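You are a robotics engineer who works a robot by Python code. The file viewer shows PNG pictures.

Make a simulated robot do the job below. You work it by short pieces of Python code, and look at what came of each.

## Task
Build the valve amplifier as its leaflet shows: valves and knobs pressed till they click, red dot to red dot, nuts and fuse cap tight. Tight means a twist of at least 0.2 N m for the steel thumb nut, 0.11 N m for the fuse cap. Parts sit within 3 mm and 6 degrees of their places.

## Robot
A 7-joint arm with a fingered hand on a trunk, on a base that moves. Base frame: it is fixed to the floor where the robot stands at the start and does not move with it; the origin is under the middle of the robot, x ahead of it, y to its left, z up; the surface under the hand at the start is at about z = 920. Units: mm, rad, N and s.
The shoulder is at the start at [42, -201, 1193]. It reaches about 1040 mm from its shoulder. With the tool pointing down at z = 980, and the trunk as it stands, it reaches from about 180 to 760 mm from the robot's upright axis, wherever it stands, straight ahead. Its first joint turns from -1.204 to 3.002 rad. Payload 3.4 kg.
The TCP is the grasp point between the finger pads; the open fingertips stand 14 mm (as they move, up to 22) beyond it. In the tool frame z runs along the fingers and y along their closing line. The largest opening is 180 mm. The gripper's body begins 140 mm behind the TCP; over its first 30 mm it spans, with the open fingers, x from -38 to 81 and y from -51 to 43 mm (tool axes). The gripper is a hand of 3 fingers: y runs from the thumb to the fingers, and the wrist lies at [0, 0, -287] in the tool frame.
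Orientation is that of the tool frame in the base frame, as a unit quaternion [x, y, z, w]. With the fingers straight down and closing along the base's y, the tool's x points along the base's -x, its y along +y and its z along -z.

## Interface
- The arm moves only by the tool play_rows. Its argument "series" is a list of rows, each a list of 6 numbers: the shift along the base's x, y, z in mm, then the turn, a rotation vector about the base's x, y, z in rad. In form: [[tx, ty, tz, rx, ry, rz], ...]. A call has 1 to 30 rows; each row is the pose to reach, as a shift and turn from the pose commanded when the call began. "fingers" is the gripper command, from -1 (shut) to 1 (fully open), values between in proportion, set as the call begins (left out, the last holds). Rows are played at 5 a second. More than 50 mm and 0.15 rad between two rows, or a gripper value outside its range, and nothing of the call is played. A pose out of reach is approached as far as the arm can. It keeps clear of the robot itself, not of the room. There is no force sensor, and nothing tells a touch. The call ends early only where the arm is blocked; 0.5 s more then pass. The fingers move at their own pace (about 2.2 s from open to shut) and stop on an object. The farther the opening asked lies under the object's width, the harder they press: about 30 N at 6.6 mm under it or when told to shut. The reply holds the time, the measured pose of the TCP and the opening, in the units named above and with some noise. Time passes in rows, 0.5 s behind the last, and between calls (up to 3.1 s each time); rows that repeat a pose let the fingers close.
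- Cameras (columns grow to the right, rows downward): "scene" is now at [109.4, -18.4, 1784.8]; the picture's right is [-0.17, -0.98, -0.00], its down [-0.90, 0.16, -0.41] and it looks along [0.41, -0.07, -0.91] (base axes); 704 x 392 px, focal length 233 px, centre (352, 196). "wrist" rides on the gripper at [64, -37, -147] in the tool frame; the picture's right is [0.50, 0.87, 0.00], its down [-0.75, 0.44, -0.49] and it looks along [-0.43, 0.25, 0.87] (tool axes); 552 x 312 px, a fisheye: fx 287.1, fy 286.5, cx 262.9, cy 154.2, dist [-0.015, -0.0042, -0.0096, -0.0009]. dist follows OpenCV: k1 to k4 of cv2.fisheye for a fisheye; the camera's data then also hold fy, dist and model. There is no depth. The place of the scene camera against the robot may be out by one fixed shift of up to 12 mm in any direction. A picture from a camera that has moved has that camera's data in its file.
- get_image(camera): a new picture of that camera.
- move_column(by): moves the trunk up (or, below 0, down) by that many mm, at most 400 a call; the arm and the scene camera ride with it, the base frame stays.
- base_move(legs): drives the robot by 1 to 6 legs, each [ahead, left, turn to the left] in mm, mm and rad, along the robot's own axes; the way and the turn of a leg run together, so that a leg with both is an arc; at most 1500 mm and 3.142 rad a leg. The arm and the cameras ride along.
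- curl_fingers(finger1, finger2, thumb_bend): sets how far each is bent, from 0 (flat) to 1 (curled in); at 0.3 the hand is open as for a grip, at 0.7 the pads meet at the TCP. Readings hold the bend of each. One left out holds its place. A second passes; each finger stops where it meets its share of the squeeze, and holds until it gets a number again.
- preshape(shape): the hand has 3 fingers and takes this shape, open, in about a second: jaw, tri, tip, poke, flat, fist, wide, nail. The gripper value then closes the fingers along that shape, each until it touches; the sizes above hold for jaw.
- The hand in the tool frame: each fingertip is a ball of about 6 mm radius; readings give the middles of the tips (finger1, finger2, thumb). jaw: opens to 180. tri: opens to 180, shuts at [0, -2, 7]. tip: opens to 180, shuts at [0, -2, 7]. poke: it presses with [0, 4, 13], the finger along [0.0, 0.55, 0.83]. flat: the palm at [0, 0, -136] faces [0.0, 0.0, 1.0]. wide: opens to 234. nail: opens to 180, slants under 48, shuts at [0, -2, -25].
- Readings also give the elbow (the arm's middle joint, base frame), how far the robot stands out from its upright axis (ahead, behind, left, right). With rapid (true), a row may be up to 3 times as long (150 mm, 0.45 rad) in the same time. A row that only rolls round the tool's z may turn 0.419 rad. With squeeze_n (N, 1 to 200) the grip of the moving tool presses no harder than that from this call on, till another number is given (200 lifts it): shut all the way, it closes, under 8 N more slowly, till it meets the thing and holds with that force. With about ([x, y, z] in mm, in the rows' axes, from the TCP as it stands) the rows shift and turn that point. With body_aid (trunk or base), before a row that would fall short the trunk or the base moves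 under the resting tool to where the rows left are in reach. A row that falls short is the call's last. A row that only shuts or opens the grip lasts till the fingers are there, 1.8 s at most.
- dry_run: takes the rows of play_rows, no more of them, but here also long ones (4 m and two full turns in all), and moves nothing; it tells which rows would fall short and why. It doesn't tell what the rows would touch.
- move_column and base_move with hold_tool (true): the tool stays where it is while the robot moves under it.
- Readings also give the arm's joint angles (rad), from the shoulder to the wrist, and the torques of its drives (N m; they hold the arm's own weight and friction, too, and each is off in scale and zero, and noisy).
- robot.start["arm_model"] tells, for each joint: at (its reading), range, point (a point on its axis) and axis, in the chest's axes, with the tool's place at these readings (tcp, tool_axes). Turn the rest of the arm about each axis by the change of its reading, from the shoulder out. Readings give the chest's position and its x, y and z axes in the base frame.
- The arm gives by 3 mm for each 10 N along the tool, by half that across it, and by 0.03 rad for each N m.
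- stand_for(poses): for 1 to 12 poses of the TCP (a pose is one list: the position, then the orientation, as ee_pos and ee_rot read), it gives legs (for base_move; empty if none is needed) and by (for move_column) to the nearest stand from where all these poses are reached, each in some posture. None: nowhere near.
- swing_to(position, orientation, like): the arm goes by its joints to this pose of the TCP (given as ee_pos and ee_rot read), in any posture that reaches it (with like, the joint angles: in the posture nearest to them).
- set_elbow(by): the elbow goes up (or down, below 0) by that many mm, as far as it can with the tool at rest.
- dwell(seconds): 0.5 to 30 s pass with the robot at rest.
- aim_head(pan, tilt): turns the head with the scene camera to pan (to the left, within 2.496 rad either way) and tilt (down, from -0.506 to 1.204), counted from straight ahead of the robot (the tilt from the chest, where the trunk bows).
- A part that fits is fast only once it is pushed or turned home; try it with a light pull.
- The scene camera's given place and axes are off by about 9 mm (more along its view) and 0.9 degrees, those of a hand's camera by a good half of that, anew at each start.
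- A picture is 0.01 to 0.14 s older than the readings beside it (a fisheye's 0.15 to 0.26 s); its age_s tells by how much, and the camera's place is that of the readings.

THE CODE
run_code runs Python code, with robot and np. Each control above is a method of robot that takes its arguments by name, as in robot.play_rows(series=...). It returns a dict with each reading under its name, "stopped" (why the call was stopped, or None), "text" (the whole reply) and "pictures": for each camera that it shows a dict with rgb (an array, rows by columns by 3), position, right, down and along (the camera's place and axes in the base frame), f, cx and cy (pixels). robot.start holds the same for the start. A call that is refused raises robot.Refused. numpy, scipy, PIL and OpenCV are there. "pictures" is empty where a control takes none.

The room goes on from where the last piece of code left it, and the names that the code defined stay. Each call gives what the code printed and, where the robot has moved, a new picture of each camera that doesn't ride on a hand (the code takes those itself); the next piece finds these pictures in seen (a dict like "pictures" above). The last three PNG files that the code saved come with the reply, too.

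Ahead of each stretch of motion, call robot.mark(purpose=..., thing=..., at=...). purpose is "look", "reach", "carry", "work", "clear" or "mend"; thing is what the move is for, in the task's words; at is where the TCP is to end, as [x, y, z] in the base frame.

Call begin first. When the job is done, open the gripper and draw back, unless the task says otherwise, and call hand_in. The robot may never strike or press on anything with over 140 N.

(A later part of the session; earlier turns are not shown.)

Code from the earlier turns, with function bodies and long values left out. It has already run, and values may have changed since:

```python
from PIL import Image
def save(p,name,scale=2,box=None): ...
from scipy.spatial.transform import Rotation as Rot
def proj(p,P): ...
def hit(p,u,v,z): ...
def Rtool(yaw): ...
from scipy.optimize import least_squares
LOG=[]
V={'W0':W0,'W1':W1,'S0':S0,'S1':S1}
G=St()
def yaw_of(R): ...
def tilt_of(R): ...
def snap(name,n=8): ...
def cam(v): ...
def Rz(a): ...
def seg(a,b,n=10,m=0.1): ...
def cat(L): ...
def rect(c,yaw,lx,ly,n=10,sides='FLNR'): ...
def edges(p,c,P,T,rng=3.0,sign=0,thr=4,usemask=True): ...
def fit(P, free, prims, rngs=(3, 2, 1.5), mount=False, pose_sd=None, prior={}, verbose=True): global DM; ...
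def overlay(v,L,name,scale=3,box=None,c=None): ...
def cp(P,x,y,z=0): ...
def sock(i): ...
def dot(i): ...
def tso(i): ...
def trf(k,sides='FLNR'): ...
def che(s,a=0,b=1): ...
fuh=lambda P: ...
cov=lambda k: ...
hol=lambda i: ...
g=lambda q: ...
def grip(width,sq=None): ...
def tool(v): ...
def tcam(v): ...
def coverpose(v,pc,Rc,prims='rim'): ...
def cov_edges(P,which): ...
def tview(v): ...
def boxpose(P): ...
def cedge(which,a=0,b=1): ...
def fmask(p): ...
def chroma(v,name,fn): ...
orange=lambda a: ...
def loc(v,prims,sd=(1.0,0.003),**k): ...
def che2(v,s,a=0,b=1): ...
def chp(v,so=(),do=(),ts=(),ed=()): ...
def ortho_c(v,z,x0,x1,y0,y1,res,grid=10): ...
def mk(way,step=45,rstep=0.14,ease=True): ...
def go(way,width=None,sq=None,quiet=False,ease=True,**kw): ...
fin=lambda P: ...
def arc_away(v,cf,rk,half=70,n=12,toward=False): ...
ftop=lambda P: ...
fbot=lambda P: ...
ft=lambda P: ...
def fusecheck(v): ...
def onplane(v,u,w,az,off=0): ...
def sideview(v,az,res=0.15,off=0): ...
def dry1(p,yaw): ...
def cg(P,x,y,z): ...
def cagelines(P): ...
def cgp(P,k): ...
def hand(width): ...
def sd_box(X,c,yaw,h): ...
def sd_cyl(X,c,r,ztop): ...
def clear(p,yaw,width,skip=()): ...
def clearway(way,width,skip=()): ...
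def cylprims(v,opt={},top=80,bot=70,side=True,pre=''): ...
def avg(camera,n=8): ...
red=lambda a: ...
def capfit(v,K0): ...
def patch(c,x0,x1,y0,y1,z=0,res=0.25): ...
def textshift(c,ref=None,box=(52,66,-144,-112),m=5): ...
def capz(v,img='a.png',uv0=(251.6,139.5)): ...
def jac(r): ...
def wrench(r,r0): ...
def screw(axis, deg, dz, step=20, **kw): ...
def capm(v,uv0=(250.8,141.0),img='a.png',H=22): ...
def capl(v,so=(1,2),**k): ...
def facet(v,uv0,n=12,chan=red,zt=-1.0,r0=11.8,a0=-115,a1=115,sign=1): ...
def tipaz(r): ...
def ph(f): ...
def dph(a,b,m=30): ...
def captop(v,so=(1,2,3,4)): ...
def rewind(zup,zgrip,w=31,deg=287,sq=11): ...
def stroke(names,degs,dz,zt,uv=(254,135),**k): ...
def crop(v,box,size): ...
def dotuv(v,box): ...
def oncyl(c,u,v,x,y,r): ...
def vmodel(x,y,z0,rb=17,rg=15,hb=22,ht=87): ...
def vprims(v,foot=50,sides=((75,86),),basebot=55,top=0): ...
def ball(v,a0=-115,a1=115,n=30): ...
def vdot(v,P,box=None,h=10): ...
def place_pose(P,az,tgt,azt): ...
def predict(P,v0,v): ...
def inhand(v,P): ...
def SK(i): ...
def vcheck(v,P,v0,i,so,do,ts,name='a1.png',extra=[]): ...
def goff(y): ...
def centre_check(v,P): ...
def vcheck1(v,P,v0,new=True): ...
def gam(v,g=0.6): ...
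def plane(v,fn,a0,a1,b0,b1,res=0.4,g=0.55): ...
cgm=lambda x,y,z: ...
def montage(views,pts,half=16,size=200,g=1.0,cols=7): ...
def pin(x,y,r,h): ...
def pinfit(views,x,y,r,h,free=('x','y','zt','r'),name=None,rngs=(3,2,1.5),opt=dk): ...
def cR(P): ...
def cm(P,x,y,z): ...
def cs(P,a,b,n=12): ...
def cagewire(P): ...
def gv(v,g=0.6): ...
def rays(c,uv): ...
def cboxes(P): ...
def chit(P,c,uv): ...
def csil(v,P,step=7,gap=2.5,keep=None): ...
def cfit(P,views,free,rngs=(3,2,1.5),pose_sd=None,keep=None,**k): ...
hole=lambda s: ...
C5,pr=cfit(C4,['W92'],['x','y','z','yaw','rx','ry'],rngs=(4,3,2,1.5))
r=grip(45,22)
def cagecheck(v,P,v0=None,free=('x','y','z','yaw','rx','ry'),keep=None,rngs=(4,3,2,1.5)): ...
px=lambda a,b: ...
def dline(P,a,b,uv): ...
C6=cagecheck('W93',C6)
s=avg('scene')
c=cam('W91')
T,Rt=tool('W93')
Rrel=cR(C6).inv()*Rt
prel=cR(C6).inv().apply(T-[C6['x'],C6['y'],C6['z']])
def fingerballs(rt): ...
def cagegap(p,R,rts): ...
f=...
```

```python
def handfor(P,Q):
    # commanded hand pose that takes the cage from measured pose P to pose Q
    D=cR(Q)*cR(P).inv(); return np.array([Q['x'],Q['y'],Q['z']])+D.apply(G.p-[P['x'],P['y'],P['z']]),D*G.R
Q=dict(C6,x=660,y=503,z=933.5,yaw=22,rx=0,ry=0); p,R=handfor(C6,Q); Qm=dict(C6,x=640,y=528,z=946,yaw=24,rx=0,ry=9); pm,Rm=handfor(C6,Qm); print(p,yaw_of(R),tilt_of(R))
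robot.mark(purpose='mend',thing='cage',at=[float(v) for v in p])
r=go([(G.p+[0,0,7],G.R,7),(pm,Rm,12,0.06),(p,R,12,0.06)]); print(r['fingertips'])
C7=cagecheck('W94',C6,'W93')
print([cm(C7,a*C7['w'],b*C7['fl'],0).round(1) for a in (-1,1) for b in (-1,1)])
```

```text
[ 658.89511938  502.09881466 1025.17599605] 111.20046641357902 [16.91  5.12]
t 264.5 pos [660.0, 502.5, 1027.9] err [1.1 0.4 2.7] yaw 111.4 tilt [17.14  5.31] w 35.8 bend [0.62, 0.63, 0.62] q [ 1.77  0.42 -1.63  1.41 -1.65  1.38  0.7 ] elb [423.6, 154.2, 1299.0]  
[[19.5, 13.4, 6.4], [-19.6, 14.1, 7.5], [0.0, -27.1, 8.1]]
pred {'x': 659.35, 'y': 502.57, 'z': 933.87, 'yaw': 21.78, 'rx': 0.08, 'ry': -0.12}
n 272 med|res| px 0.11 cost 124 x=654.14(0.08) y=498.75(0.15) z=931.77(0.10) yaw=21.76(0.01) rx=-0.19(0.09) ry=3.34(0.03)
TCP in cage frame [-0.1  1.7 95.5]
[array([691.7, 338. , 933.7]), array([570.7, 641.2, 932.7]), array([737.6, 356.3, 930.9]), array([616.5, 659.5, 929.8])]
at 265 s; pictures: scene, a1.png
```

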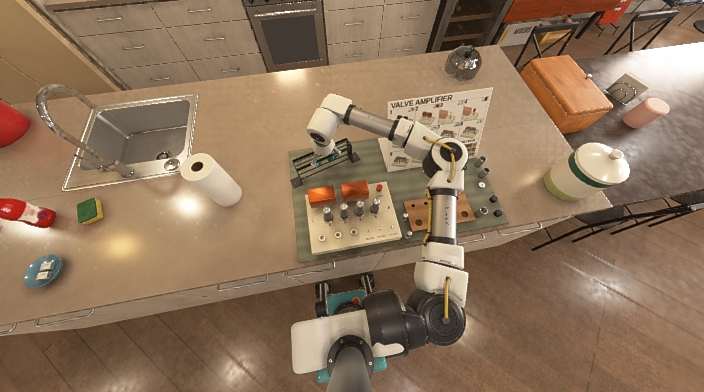

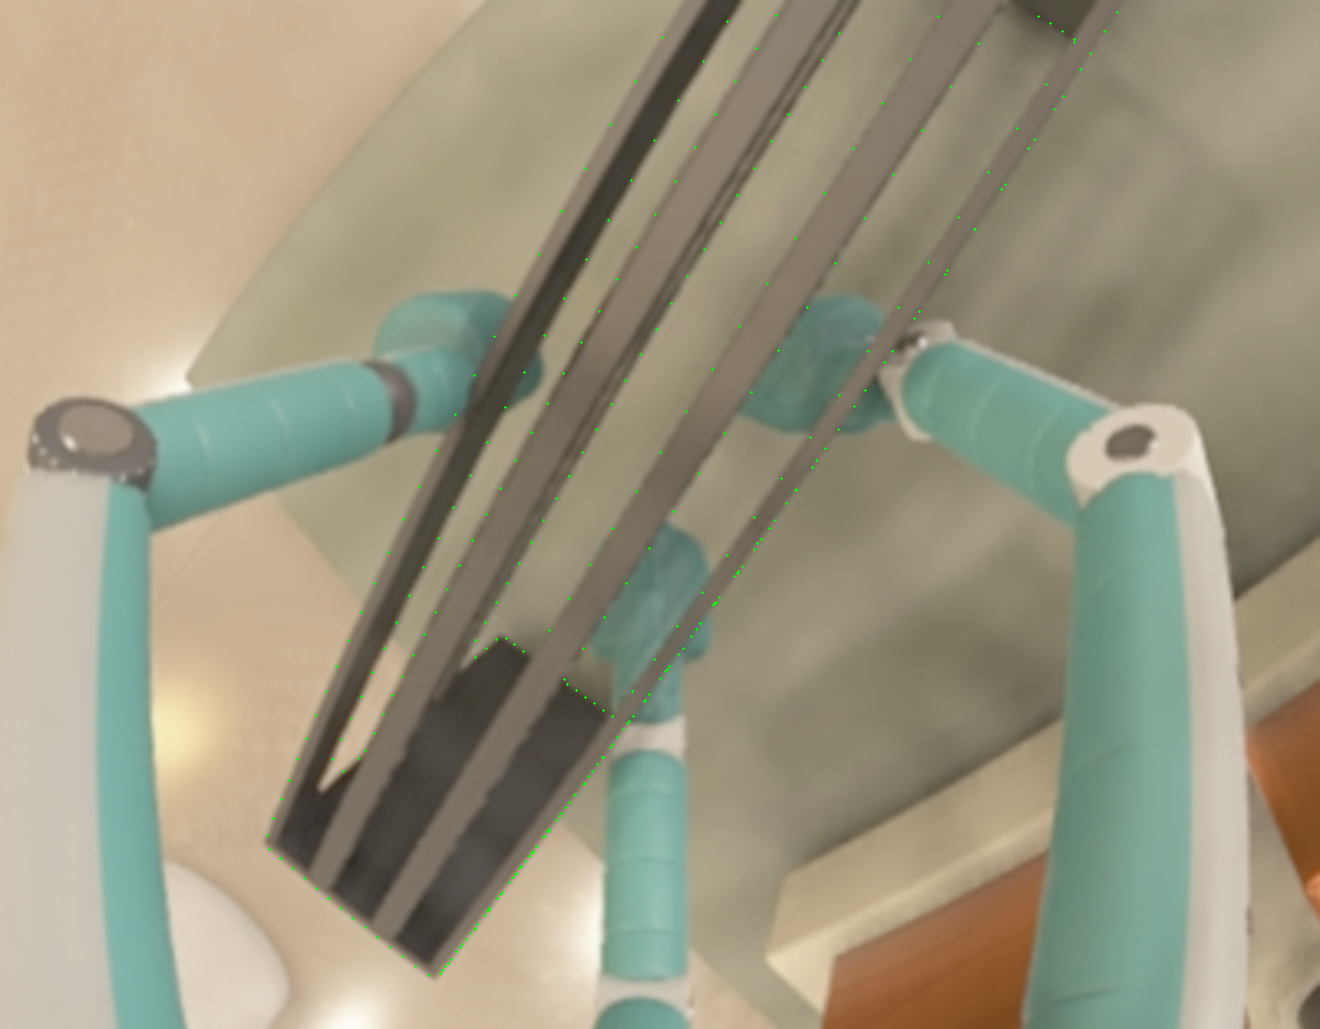

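```python
T,Rt=tool('W94'); Rrel=cR(C7).inv()*Rt; prel=cR(C7).inv().apply(T-[C7['x'],C7['y'],C7['z']]); offp=T-G.p; offp[2]-=2.0; print(offp)
Rfin=Rtool(90); dv=(Rfin*Rrel.inv()).as_rotvec()
CU=dict(C7,z=930,rx=0,ry=0)
def rel(f,g): return prel+(np.array([-12,0.5,112])-prel)*g,Rot.from_rotvec(dv*f)*Rrel
for f,g,rt in ((0,0,27),(.25,.1,34),(.5,.25,43),(.75,.5,49),(1,1,54)): print(f,rt,cagegap(*rel(f,g),(rt,)*3))
def hp_(f,g):
    p,R=rel(f,g); return np.array([CU['x'],CU['y'],CU['z']])+cR(CU).apply(p)-offp,cR(CU)*R
p,R=hp_(.25,.1); r=go([(p,R,6,0.06)],width=57,ease=False); print(r['fingertips'])
p,R=hp_(.5,.25); r=go([(p,R,6,0.06)],width=74); print(r['fingertips'])
C8=cagecheck('W95',CU,rngs=(7,5,3,2,1.5))
```

```text
[-0.40427568  0.60544742 -0.04637428]
0 27 [(-1.2, 3.2), (-0.3, 2.4), (-4.3, 13.6)]
0.25 34 [(-0.5, 3.2), (-0.0, 2.7), (1.8, 16.1)]
0.5 43 [(-2.4, 3.7), (-1.7, 2.9), (9.2, 20.4)]
0.75 49 [(-0.4, 10.1), (-0.5, 9.6), (12.6, 22.7)]
1 54 [(6.5, 23.2), (6.5, 23.2), (11.3, 24.8)]
t 265.5 pos [654.3, 500.6, 1027.7] err [1.5 1.4 0.5] yaw 111.4 tilt [15.16  4.92] w 58.8 bend [0.56, 0.57, 0.57] q [ 1.77  0.42 -1.62  1.4  -1.62  1.4   0.68] elb [422.5, 153.8, 1301.5]  
[[32.4, 19.1, 7.3], [-30.8, 18.5, 6.5], [0.1, -35.1, 7.2]]
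t 267.0 pos [652.1, 500.5, 1030.5] err [0.9 2.2 0.8] yaw 111.5 tilt [10.5   3.47] w 74.6 bend [0.53, 0.53, 0.54] q [ 1.77  0.38 -1.62  1.29 -1.56  1.47  0.61] elb [426.2, 168.9, 1300.2]  
[[37.8, 22.0, 7.4], [-38.3, 22.0, 7.2], [0.6, -42.8, 6.8]]
n 256 med|res| px 0.14 cost 60 x=653.41(0.10) y=498.70(0.19) z=930.02(0.10) yaw=21.74(0.02) rx=-0.17(0.11) ry=0.01(0.03)
TCP in cage frame [ -2.1   1.1 100.9]
at 267 s; pictures: scene, a1.png
```

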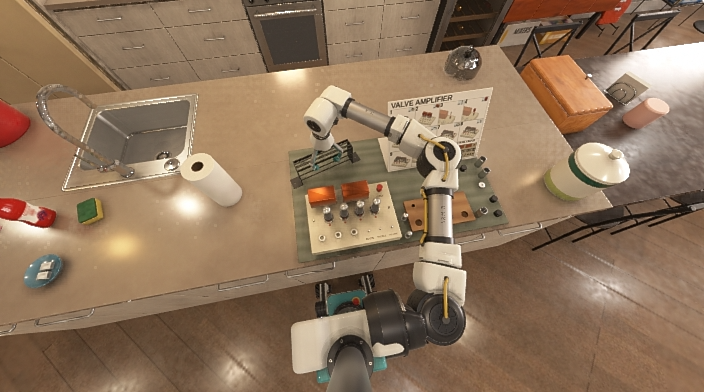

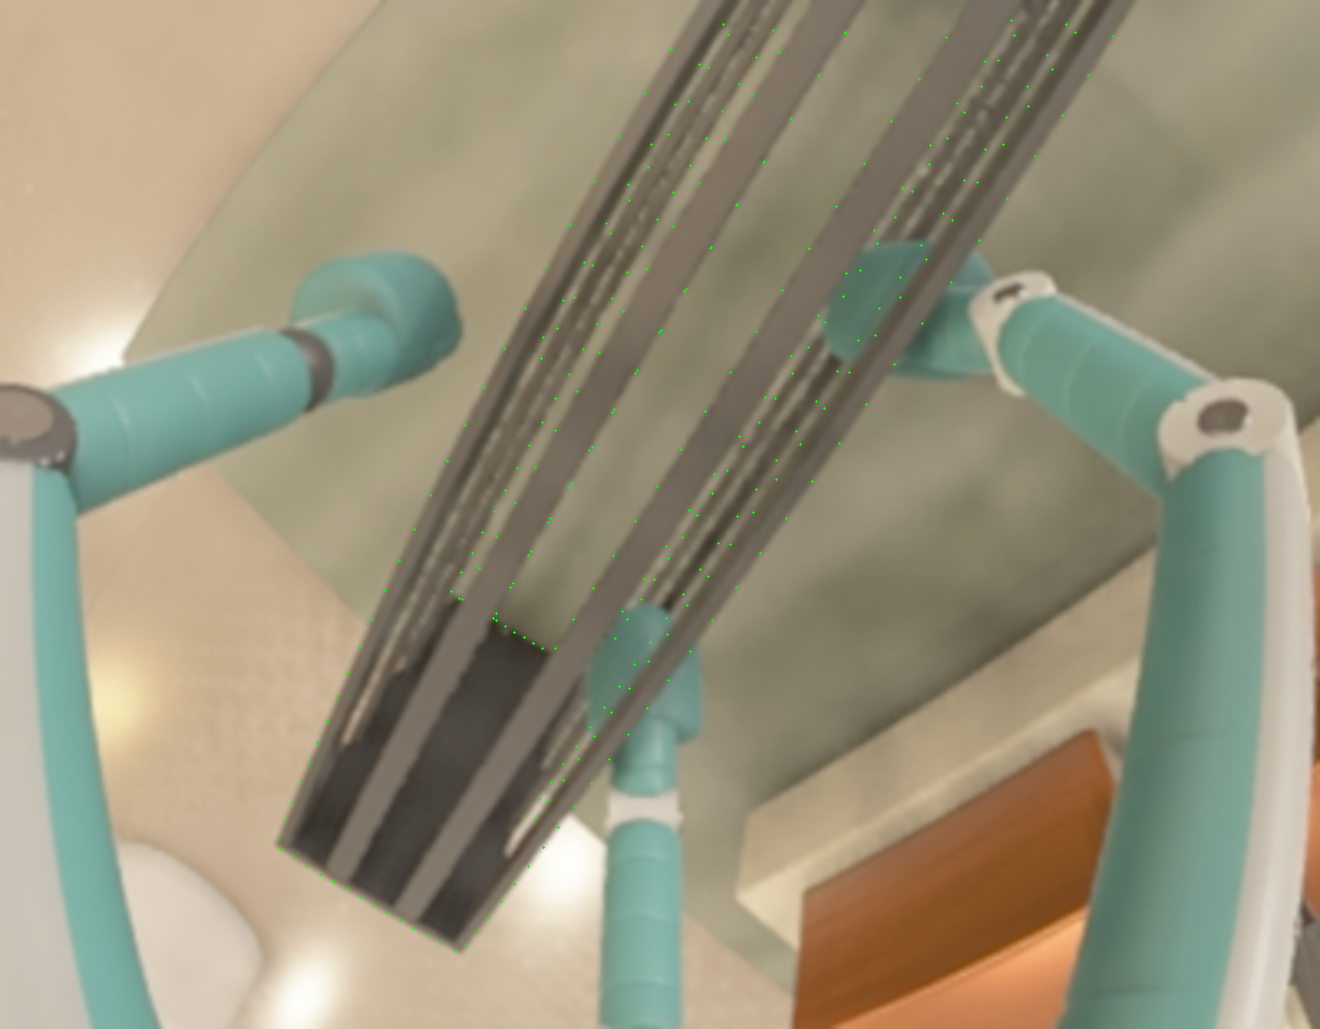

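```python
CU=dict(C8,rx=0,ry=0); offp=np.array([0.3,1.2,0.3])
def hp2(x,z,roll): return cm(CU,x,0,z)-offp,cR(CU)*Rot.from_rotvec([0,np.radians(roll),0])*Rtool(90)
a=hp2(-10,102,-7); b=hp2(-12.5,108,-2); c_=hp2(-12.3,117,0)
r=go([(a[0],a[1],9,0.08),(b[0],b[1],9,0.09),(c_[0],c_[1],10,0.08)],width=96); print(r['fingertips'])
C9=cagecheck('W96',CU)
Image.fromarray(np.hstack([crop('W96',(120,55,200,125),(560,490)),crop('W96',(315,55,395,125),(560,490)),crop('W96',(225,185,285,255),(420,490))])).save('a2.png')
```

```text
t 268.2 pos [643.3, 493.3, 1046.5] err [ 1.6  0.4 -0.2] yaw 111.9 tilt [0.29 0.22] w 95.4 bend [0.49, 0.49, 0.49] q [ 1.77  0.29 -1.61  1.08 -1.44  1.64  0.48] elb [431.7, 203.0, 1305.3]  
[[46.9, 27.8, 7.4], [-46.9, 26.6, 7.3], [0.4, -53.5, 7.5]]
n 248 med|res| px 0.13 cost 48 x=653.61(0.10) y=499.60(0.19) z=930.59(0.11) yaw=21.75(0.02) rx=-0.24(0.11) ry=0.01(0.03)
TCP in cage frame [-13.7  -1.1 116.6]
at 268 s; pictures: scene, a1.png, a2.png
```

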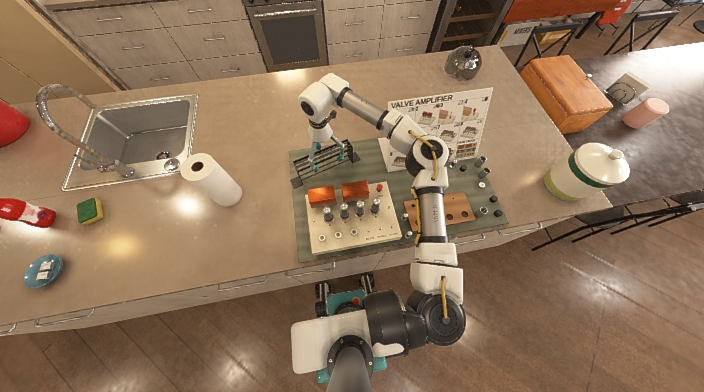

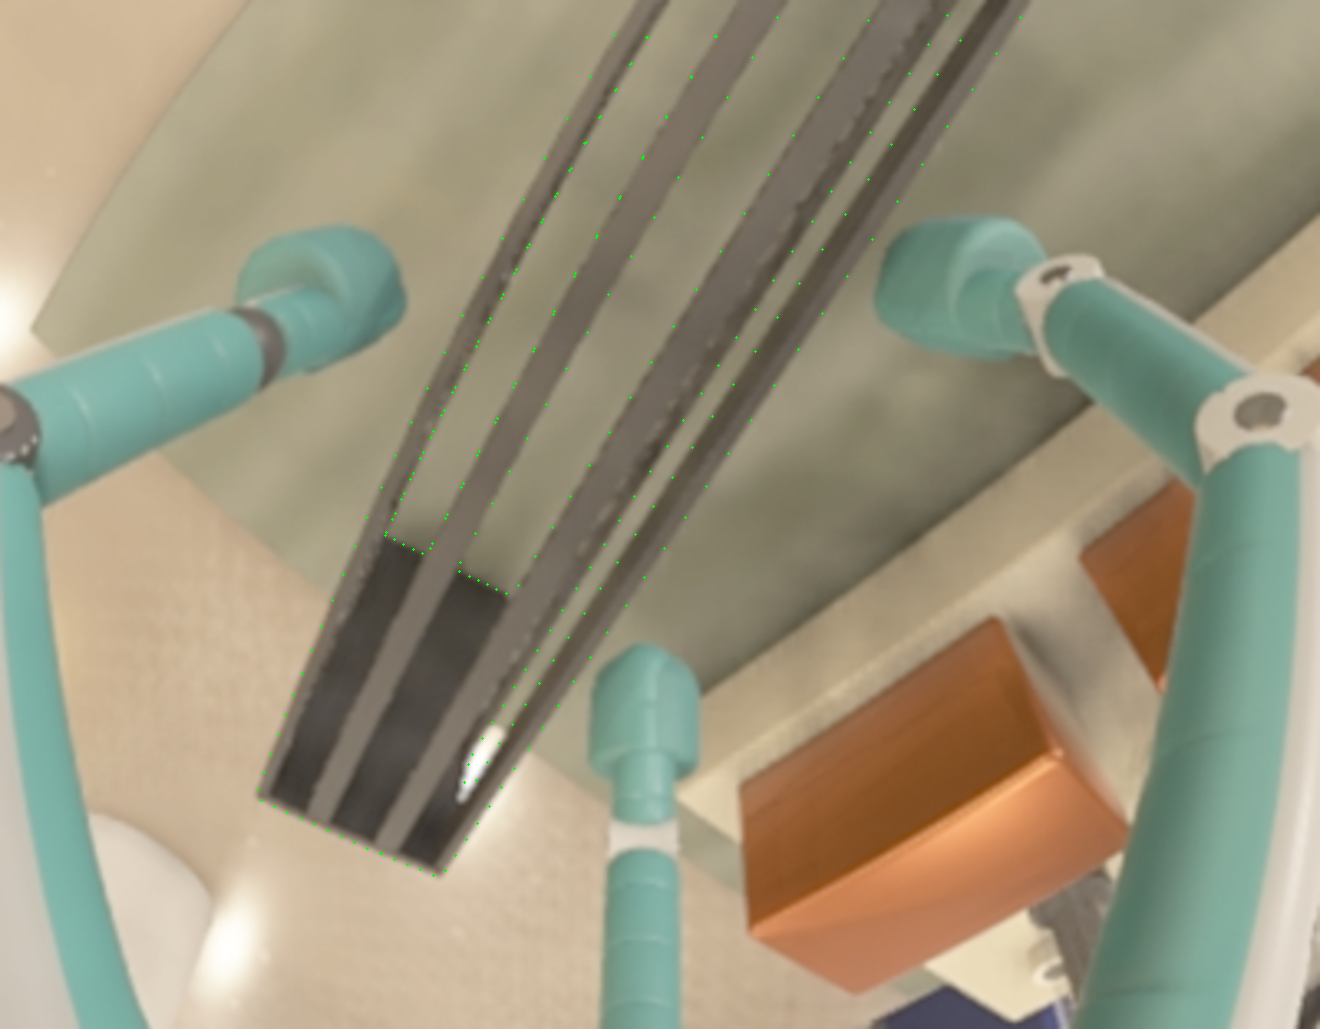

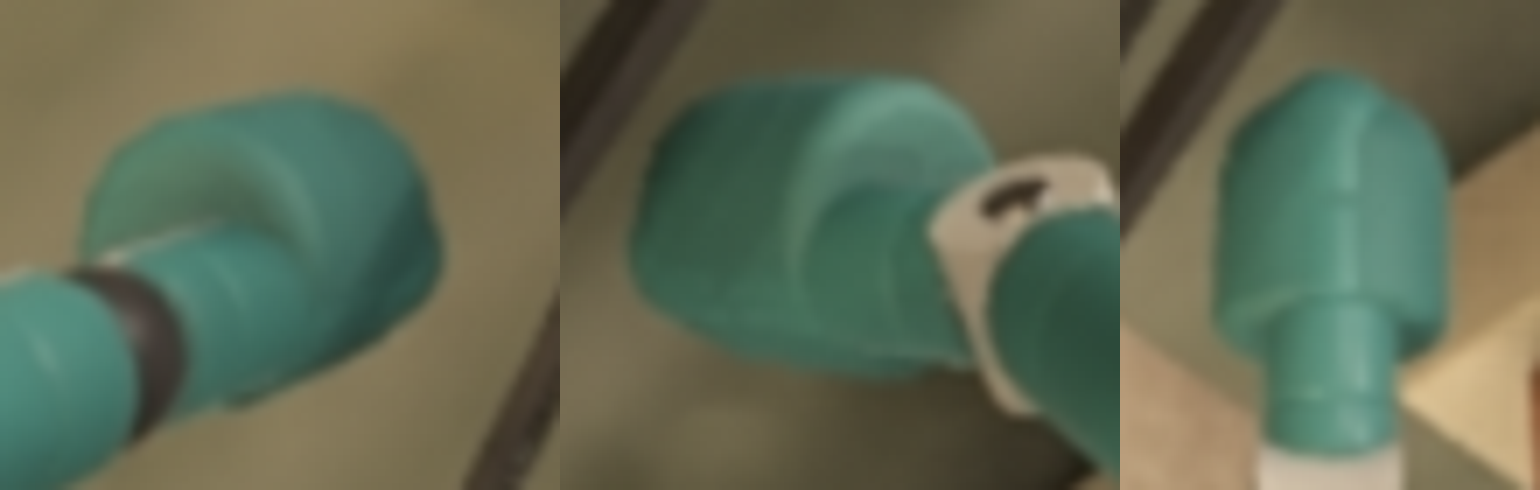

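```python
robot.mark(purpose='reach',thing='cage',at=[float(v) for v in G.p+[2,2,3]])
r=go([(G.p+cR(CU).apply([2.4,0.9,3.2]),G.R)],width=82,ease=False)
r=grip(58,22); print(r['fingertips'])
C10=cagecheck('W97',C9,rngs=(6,4,3,2,1.5))
```

```text
t 269.0 pos [643.7, 495.7, 1051.1] err [0.1 1.  1.2] yaw 111.9 tilt [0.29 0.22] w 68.4 bend [0.56, 0.56, 0.54] q [ 1.78  0.28 -1.61  1.07 -1.44  1.65  0.48] elb [433.4, 205.9, 1304.8]  
t 270.5 pos [643.5, 495.5, 1051.1] err [-0.1  0.8  1.2] yaw 111.9 tilt [0.29 0.22] w 60.1 bend [0.6, 0.6, 0.54] q [ 1.78  0.28 -1.61  1.07 -1.44  1.65  0.48] elb [433.4, 205.9, 1304.8]  
[[23.0, 17.0, 5.9], [-23.1, 17.1, 5.0], [-0.5, -40.7, 7.1]]
n 236 med|res| px 0.11 cost 37 x=652.45(0.10) y=499.66(0.19) z=930.90(0.12) yaw=21.82(0.02) rx=-0.19(0.11) ry=0.49(0.03)
TCP in cage frame [-11.6  -0.3 119.8]
at 270 s; pictures: scene, a1.png
```

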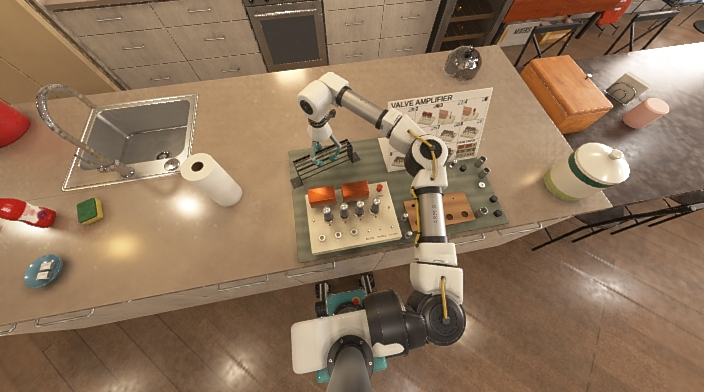

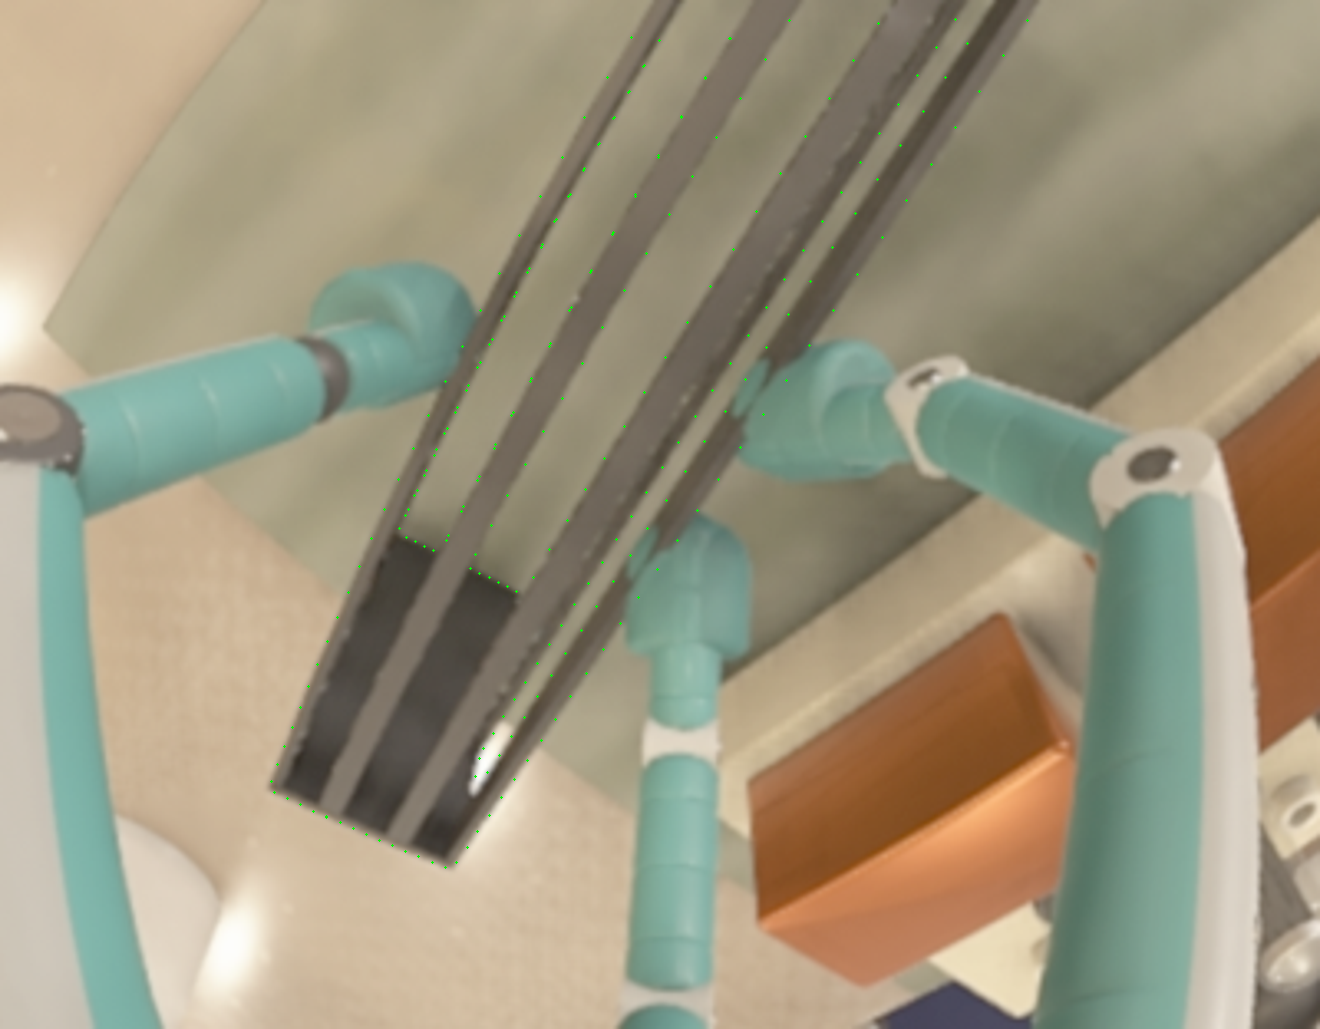

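```python
robot.mark(purpose='carry',thing='cage',at=[399.5,406,1098.5])
r0=G.r
r=go([(G.p+[0,0,16],G.R,6)]); print(r['fingertips'],wrench(r,r0))
C11=cagecheck('W98',C10,'W97')
```

```text
t 272.1 pos [644.5, 495.0, 1066.3] err [0.9 0.3 0.4] yaw 111.9 tilt [0.29 0.22] w 61.7 bend [0.6, 0.6, 0.54] q [ 1.8   0.28 -1.6   1.06 -1.43  1.67  0.47] elb [432.6, 209.9, 1313.6]  
[[24.0, 14.1, 5.5], [-24.3, 15.2, 4.8], [0.5, -40.5, 6.0]] (array([-0.1,  0.5, -3.2]), array([0.54, 0.  , 0.1 ]))
pred {'x': 653.2, 'y': 499.01, 'z': 947.71, 'yaw': 21.81, 'rx': -0.27, 'ry': 0.49}
n 222 med|res| px 0.13 cost 42 x=658.09(0.10) y=502.45(0.19) z=945.62(0.13) yaw=21.84(0.02) rx=0.20(0.12) ry=-1.40(0.03)
TCP in cage frame [-13.4  -0.7 122.4]
at 272 s; pictures: scene, a1.png
```

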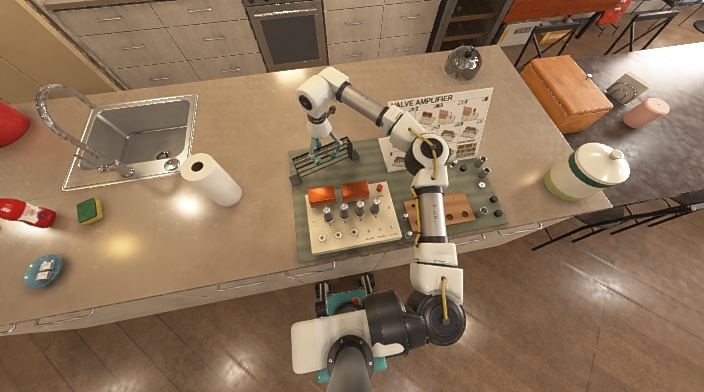

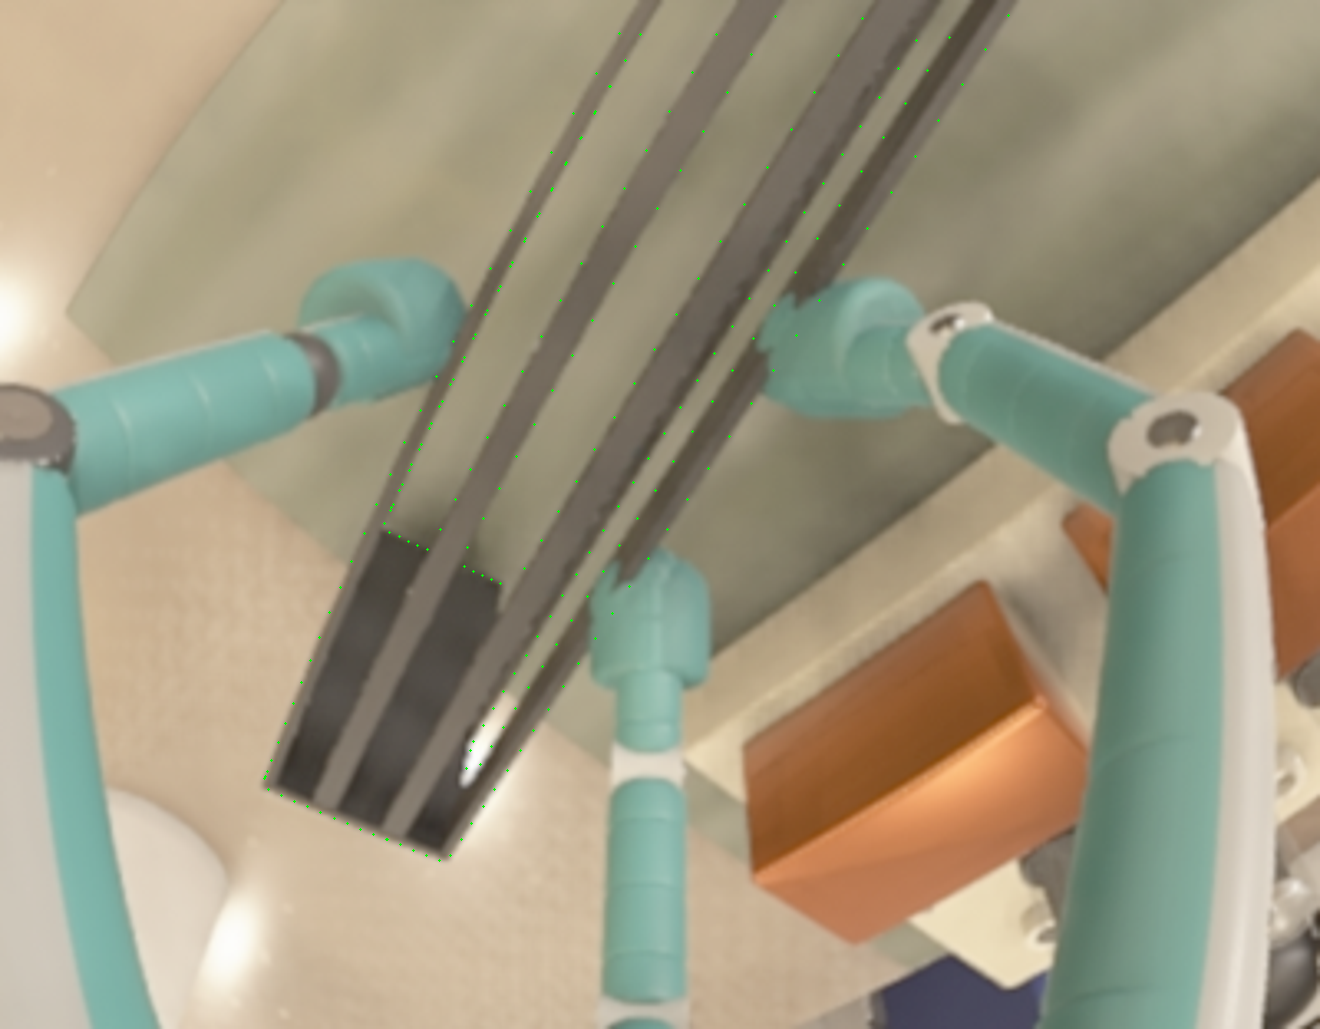

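```python
robot.mark(purpose='mend',thing='cage',at=[652,499,1049])
Q=dict(C11,x=655,y=501,z=929.8,rx=-0.1,ry=0); p,R=handfor(C11,Q)
r=go([(p,R,6)]); print(r['fingertips'])
r=robot.curl_fingers(finger1=0.425,finger2=0.425); G.r=r; print(r['bend'],r['fingertips'],r['stopped'])
C12=cagecheck('W99',Q,rngs=(6,4,3,2,1.5))
```

```text
t 273.8 pos [645.1, 496.1, 1052.2] err [2.1 1.2 1.7] yaw 111.9 tilt [-1.02 -0.69] w 62.8 bend [0.59, 0.59, 0.55] q [ 1.78  0.26 -1.61  1.03 -1.43  1.68  0.46] elb [434.5, 216.7, 1306.2]  
[[25.4, 19.7, 6.3], [-25.6, 20.3, 6.5], [0.3, -40.1, 6.5]]
[0.43, 0.43, 0.55] [[56.8, 37.8, 6.4], [-56.3, 37.5, 5.7], [0.3, -40.1, 6.5]] None
n 273 med|res| px 0.13 cost 63 x=652.32(0.08) y=501.07(0.17) z=930.05(0.13) yaw=21.61(0.02) rx=0.05(0.10) ry=-0.25(0.03)
TCP in cage frame [ -9.9   0.1 121.3]
at 275 s; pictures: scene, a1.png
```

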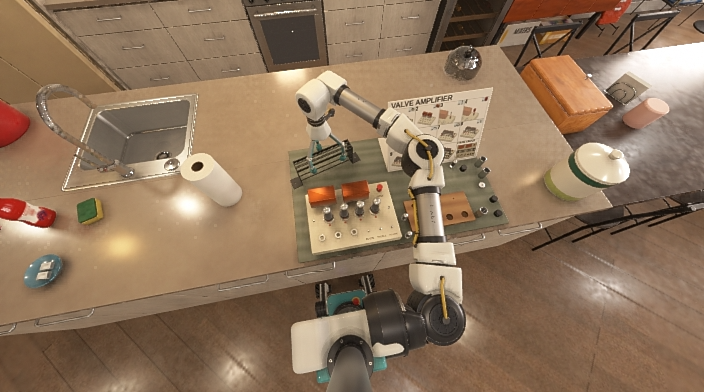

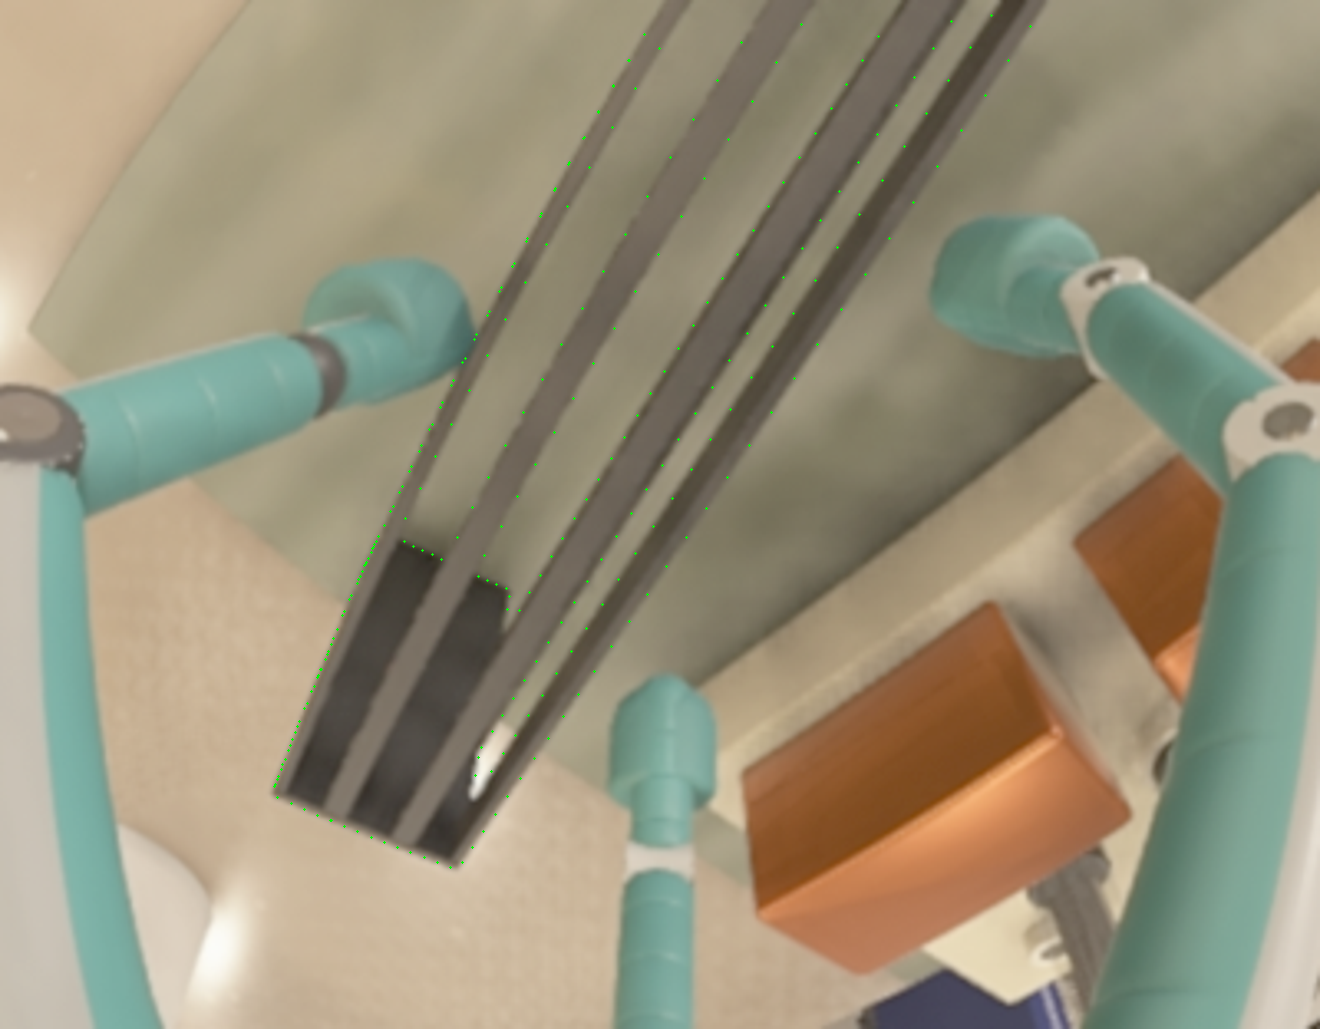

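```python
Rn=cR(dict(C12,rx=0,ry=0))*Rtool(90)
r=go([(G.p+cR(C12).apply([5.6,0,-2.9]),Rn,6)]); print(r['fingertips'],r['bend'])
r=robot.curl_fingers(finger1=0.565,finger2=0.565,thumb_bend=0.585); G.r=r; print(r['bend'],r['fingertips'],r['width'],r['stopped'])
C13=cagecheck('W100',C12,rngs=(6,4,3,2,1.5))
```

```text
t 275.7 pos [648.7, 498.3, 1047.4] err [ 0.5  1.3 -0.2] yaw 111.8 tilt [ 0.16 -0.38] w 80.5 bend [0.42, 0.42, 0.55] q [ 1.77  0.26 -1.61  1.04 -1.44  1.66  0.46] elb [433.7, 213.8, 1302.4]  
[[60.2, 35.7, 6.6], [-60.0, 34.9, 6.6], [0.3, -40.1, 6.5]] [0.42, 0.42, 0.55]
[0.58, 0.58, 0.57] [[29.6, 18.8, 7.7], [-29.0, 18.9, 7.4], [0.2, -39.1, 8.1]] 49.2 None
n 274 med|res| px 0.17 cost 75 x=652.14(0.11) y=498.73(0.19) z=931.73(0.12) yaw=21.69(0.02) rx=-0.24(0.12) ry=2.78(0.04)
TCP in cage frame [-11.4   0.5 116.9]
at 277 s; pictures: scene, a1.png
```

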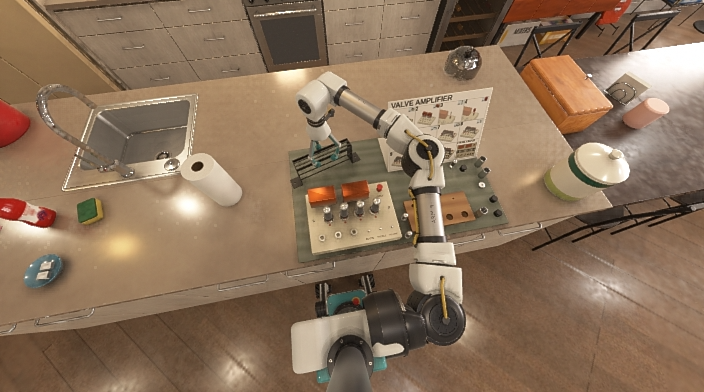

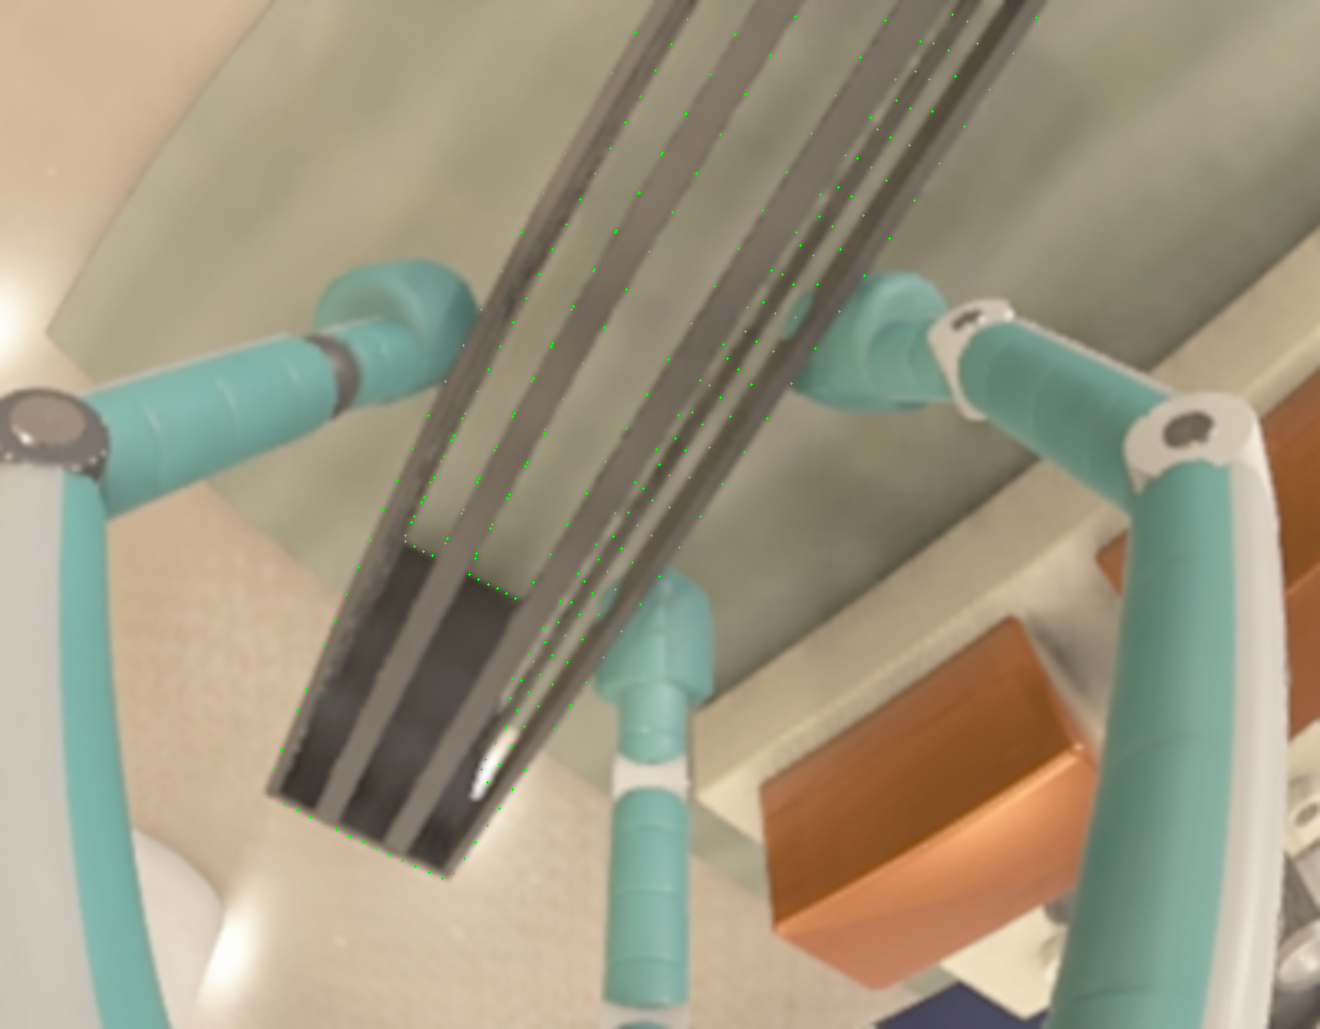

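```python
robot.mark(purpose='carry',thing='cage',at=[399.5,406,1096])
Q=dict(C13,x=655,y=498,z=950,rx=0,ry=0); p,R=handfor(C13,Q); r0=G.r
r=go([(G.p+[0,0,6],G.R,6),(p,R,7)]); print(r['fingertips'],r['bend'],wrench(r,r0))
C14=cagecheck('W101',C13,'W100')
```

```text
t 278.2 pos [648.2, 495.8, 1064.2] err [ 2.2  2.1 -1.3] yaw 111.7 tilt [2.68 1.5 ] w 49.3 bend [0.58, 0.57, 0.57] q [ 1.78  0.3  -1.6   1.11 -1.45  1.62  0.5 ] elb [428.0, 199.4, 1316.9]  
[[28.4, 18.2, 7.8], [-29.4, 17.9, 6.9], [0.2, -39.1, 8.1]] [0.58, 0.57, 0.57] (array([ 1. , -0.7, -6.2]), array([-0.29, -0.42, -0.03]))
pred {'x': 656.89, 'y': 500.69, 'z': 948.71, 'yaw': 21.64, 'rx': 0.49, 'ry': -0.06}
n 234 med|res| px 0.11 cost 45 x=658.58(0.09) y=503.44(0.18) z=947.90(0.12) yaw=21.66(0.02) rx=1.52(0.11) ry=-1.19(0.03)
TCP in cage frame [-11.7   0.7 118. ]
at 278 s; pictures: scene, a1.png
```

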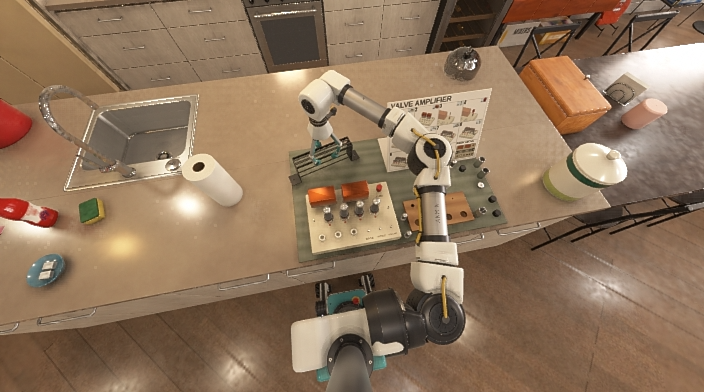

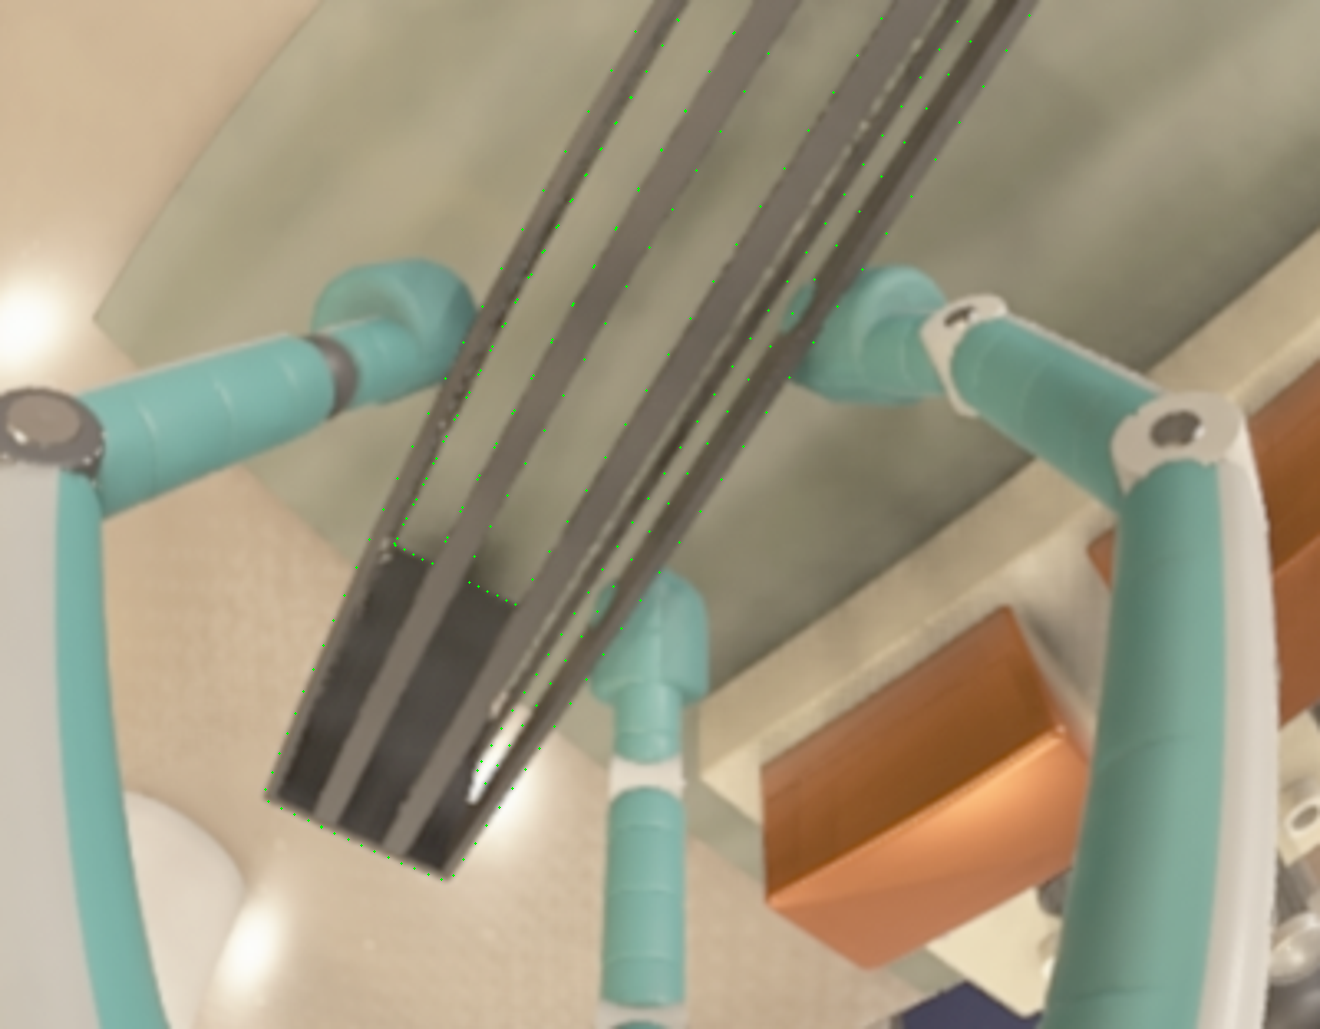

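```python
Q=dict(C14,x=640,y=488,z=1020,yaw=19,rx=0,ry=0); p,R=handfor(C14,Q)
r=go([(G.p+[0,0,10],G.R,10),(p,R,20)]); print(r['fingertips'],r['bend'])
C15=cagecheck('W102',C14,'W101')
```

```text
t 279.9 pos [629.1, 483.7, 1137.2] err [ 0.8  1.1 -0.8] yaw 109.4 tilt [ 1.99 -0.56] w 49.3 bend [0.58, 0.57, 0.57] q [ 1.88  0.3  -1.57  1.1  -1.4   1.75  0.55] elb [418.8, 196.2, 1353.7]  
[[28.4, 18.2, 7.8], [-29.4, 17.9, 6.9], [0.2, -39.1, 8.1]] [0.58, 0.57, 0.57]
pred {'x': 638.15, 'y': 485.61, 'z': 1019.34, 'yaw': 19.18, 'rx': -0.16, 'ry': 0.06}
n 240 med|res| px 0.12 cost 43 x=638.17(0.09) y=485.73(0.18) z=1019.18(0.12) yaw=19.19(0.02) rx=-0.10(0.11) ry=0.03(0.03)
TCP in cage frame [-11.7   0.7 118.2]
at 280 s; pictures: scene, a1.png
```

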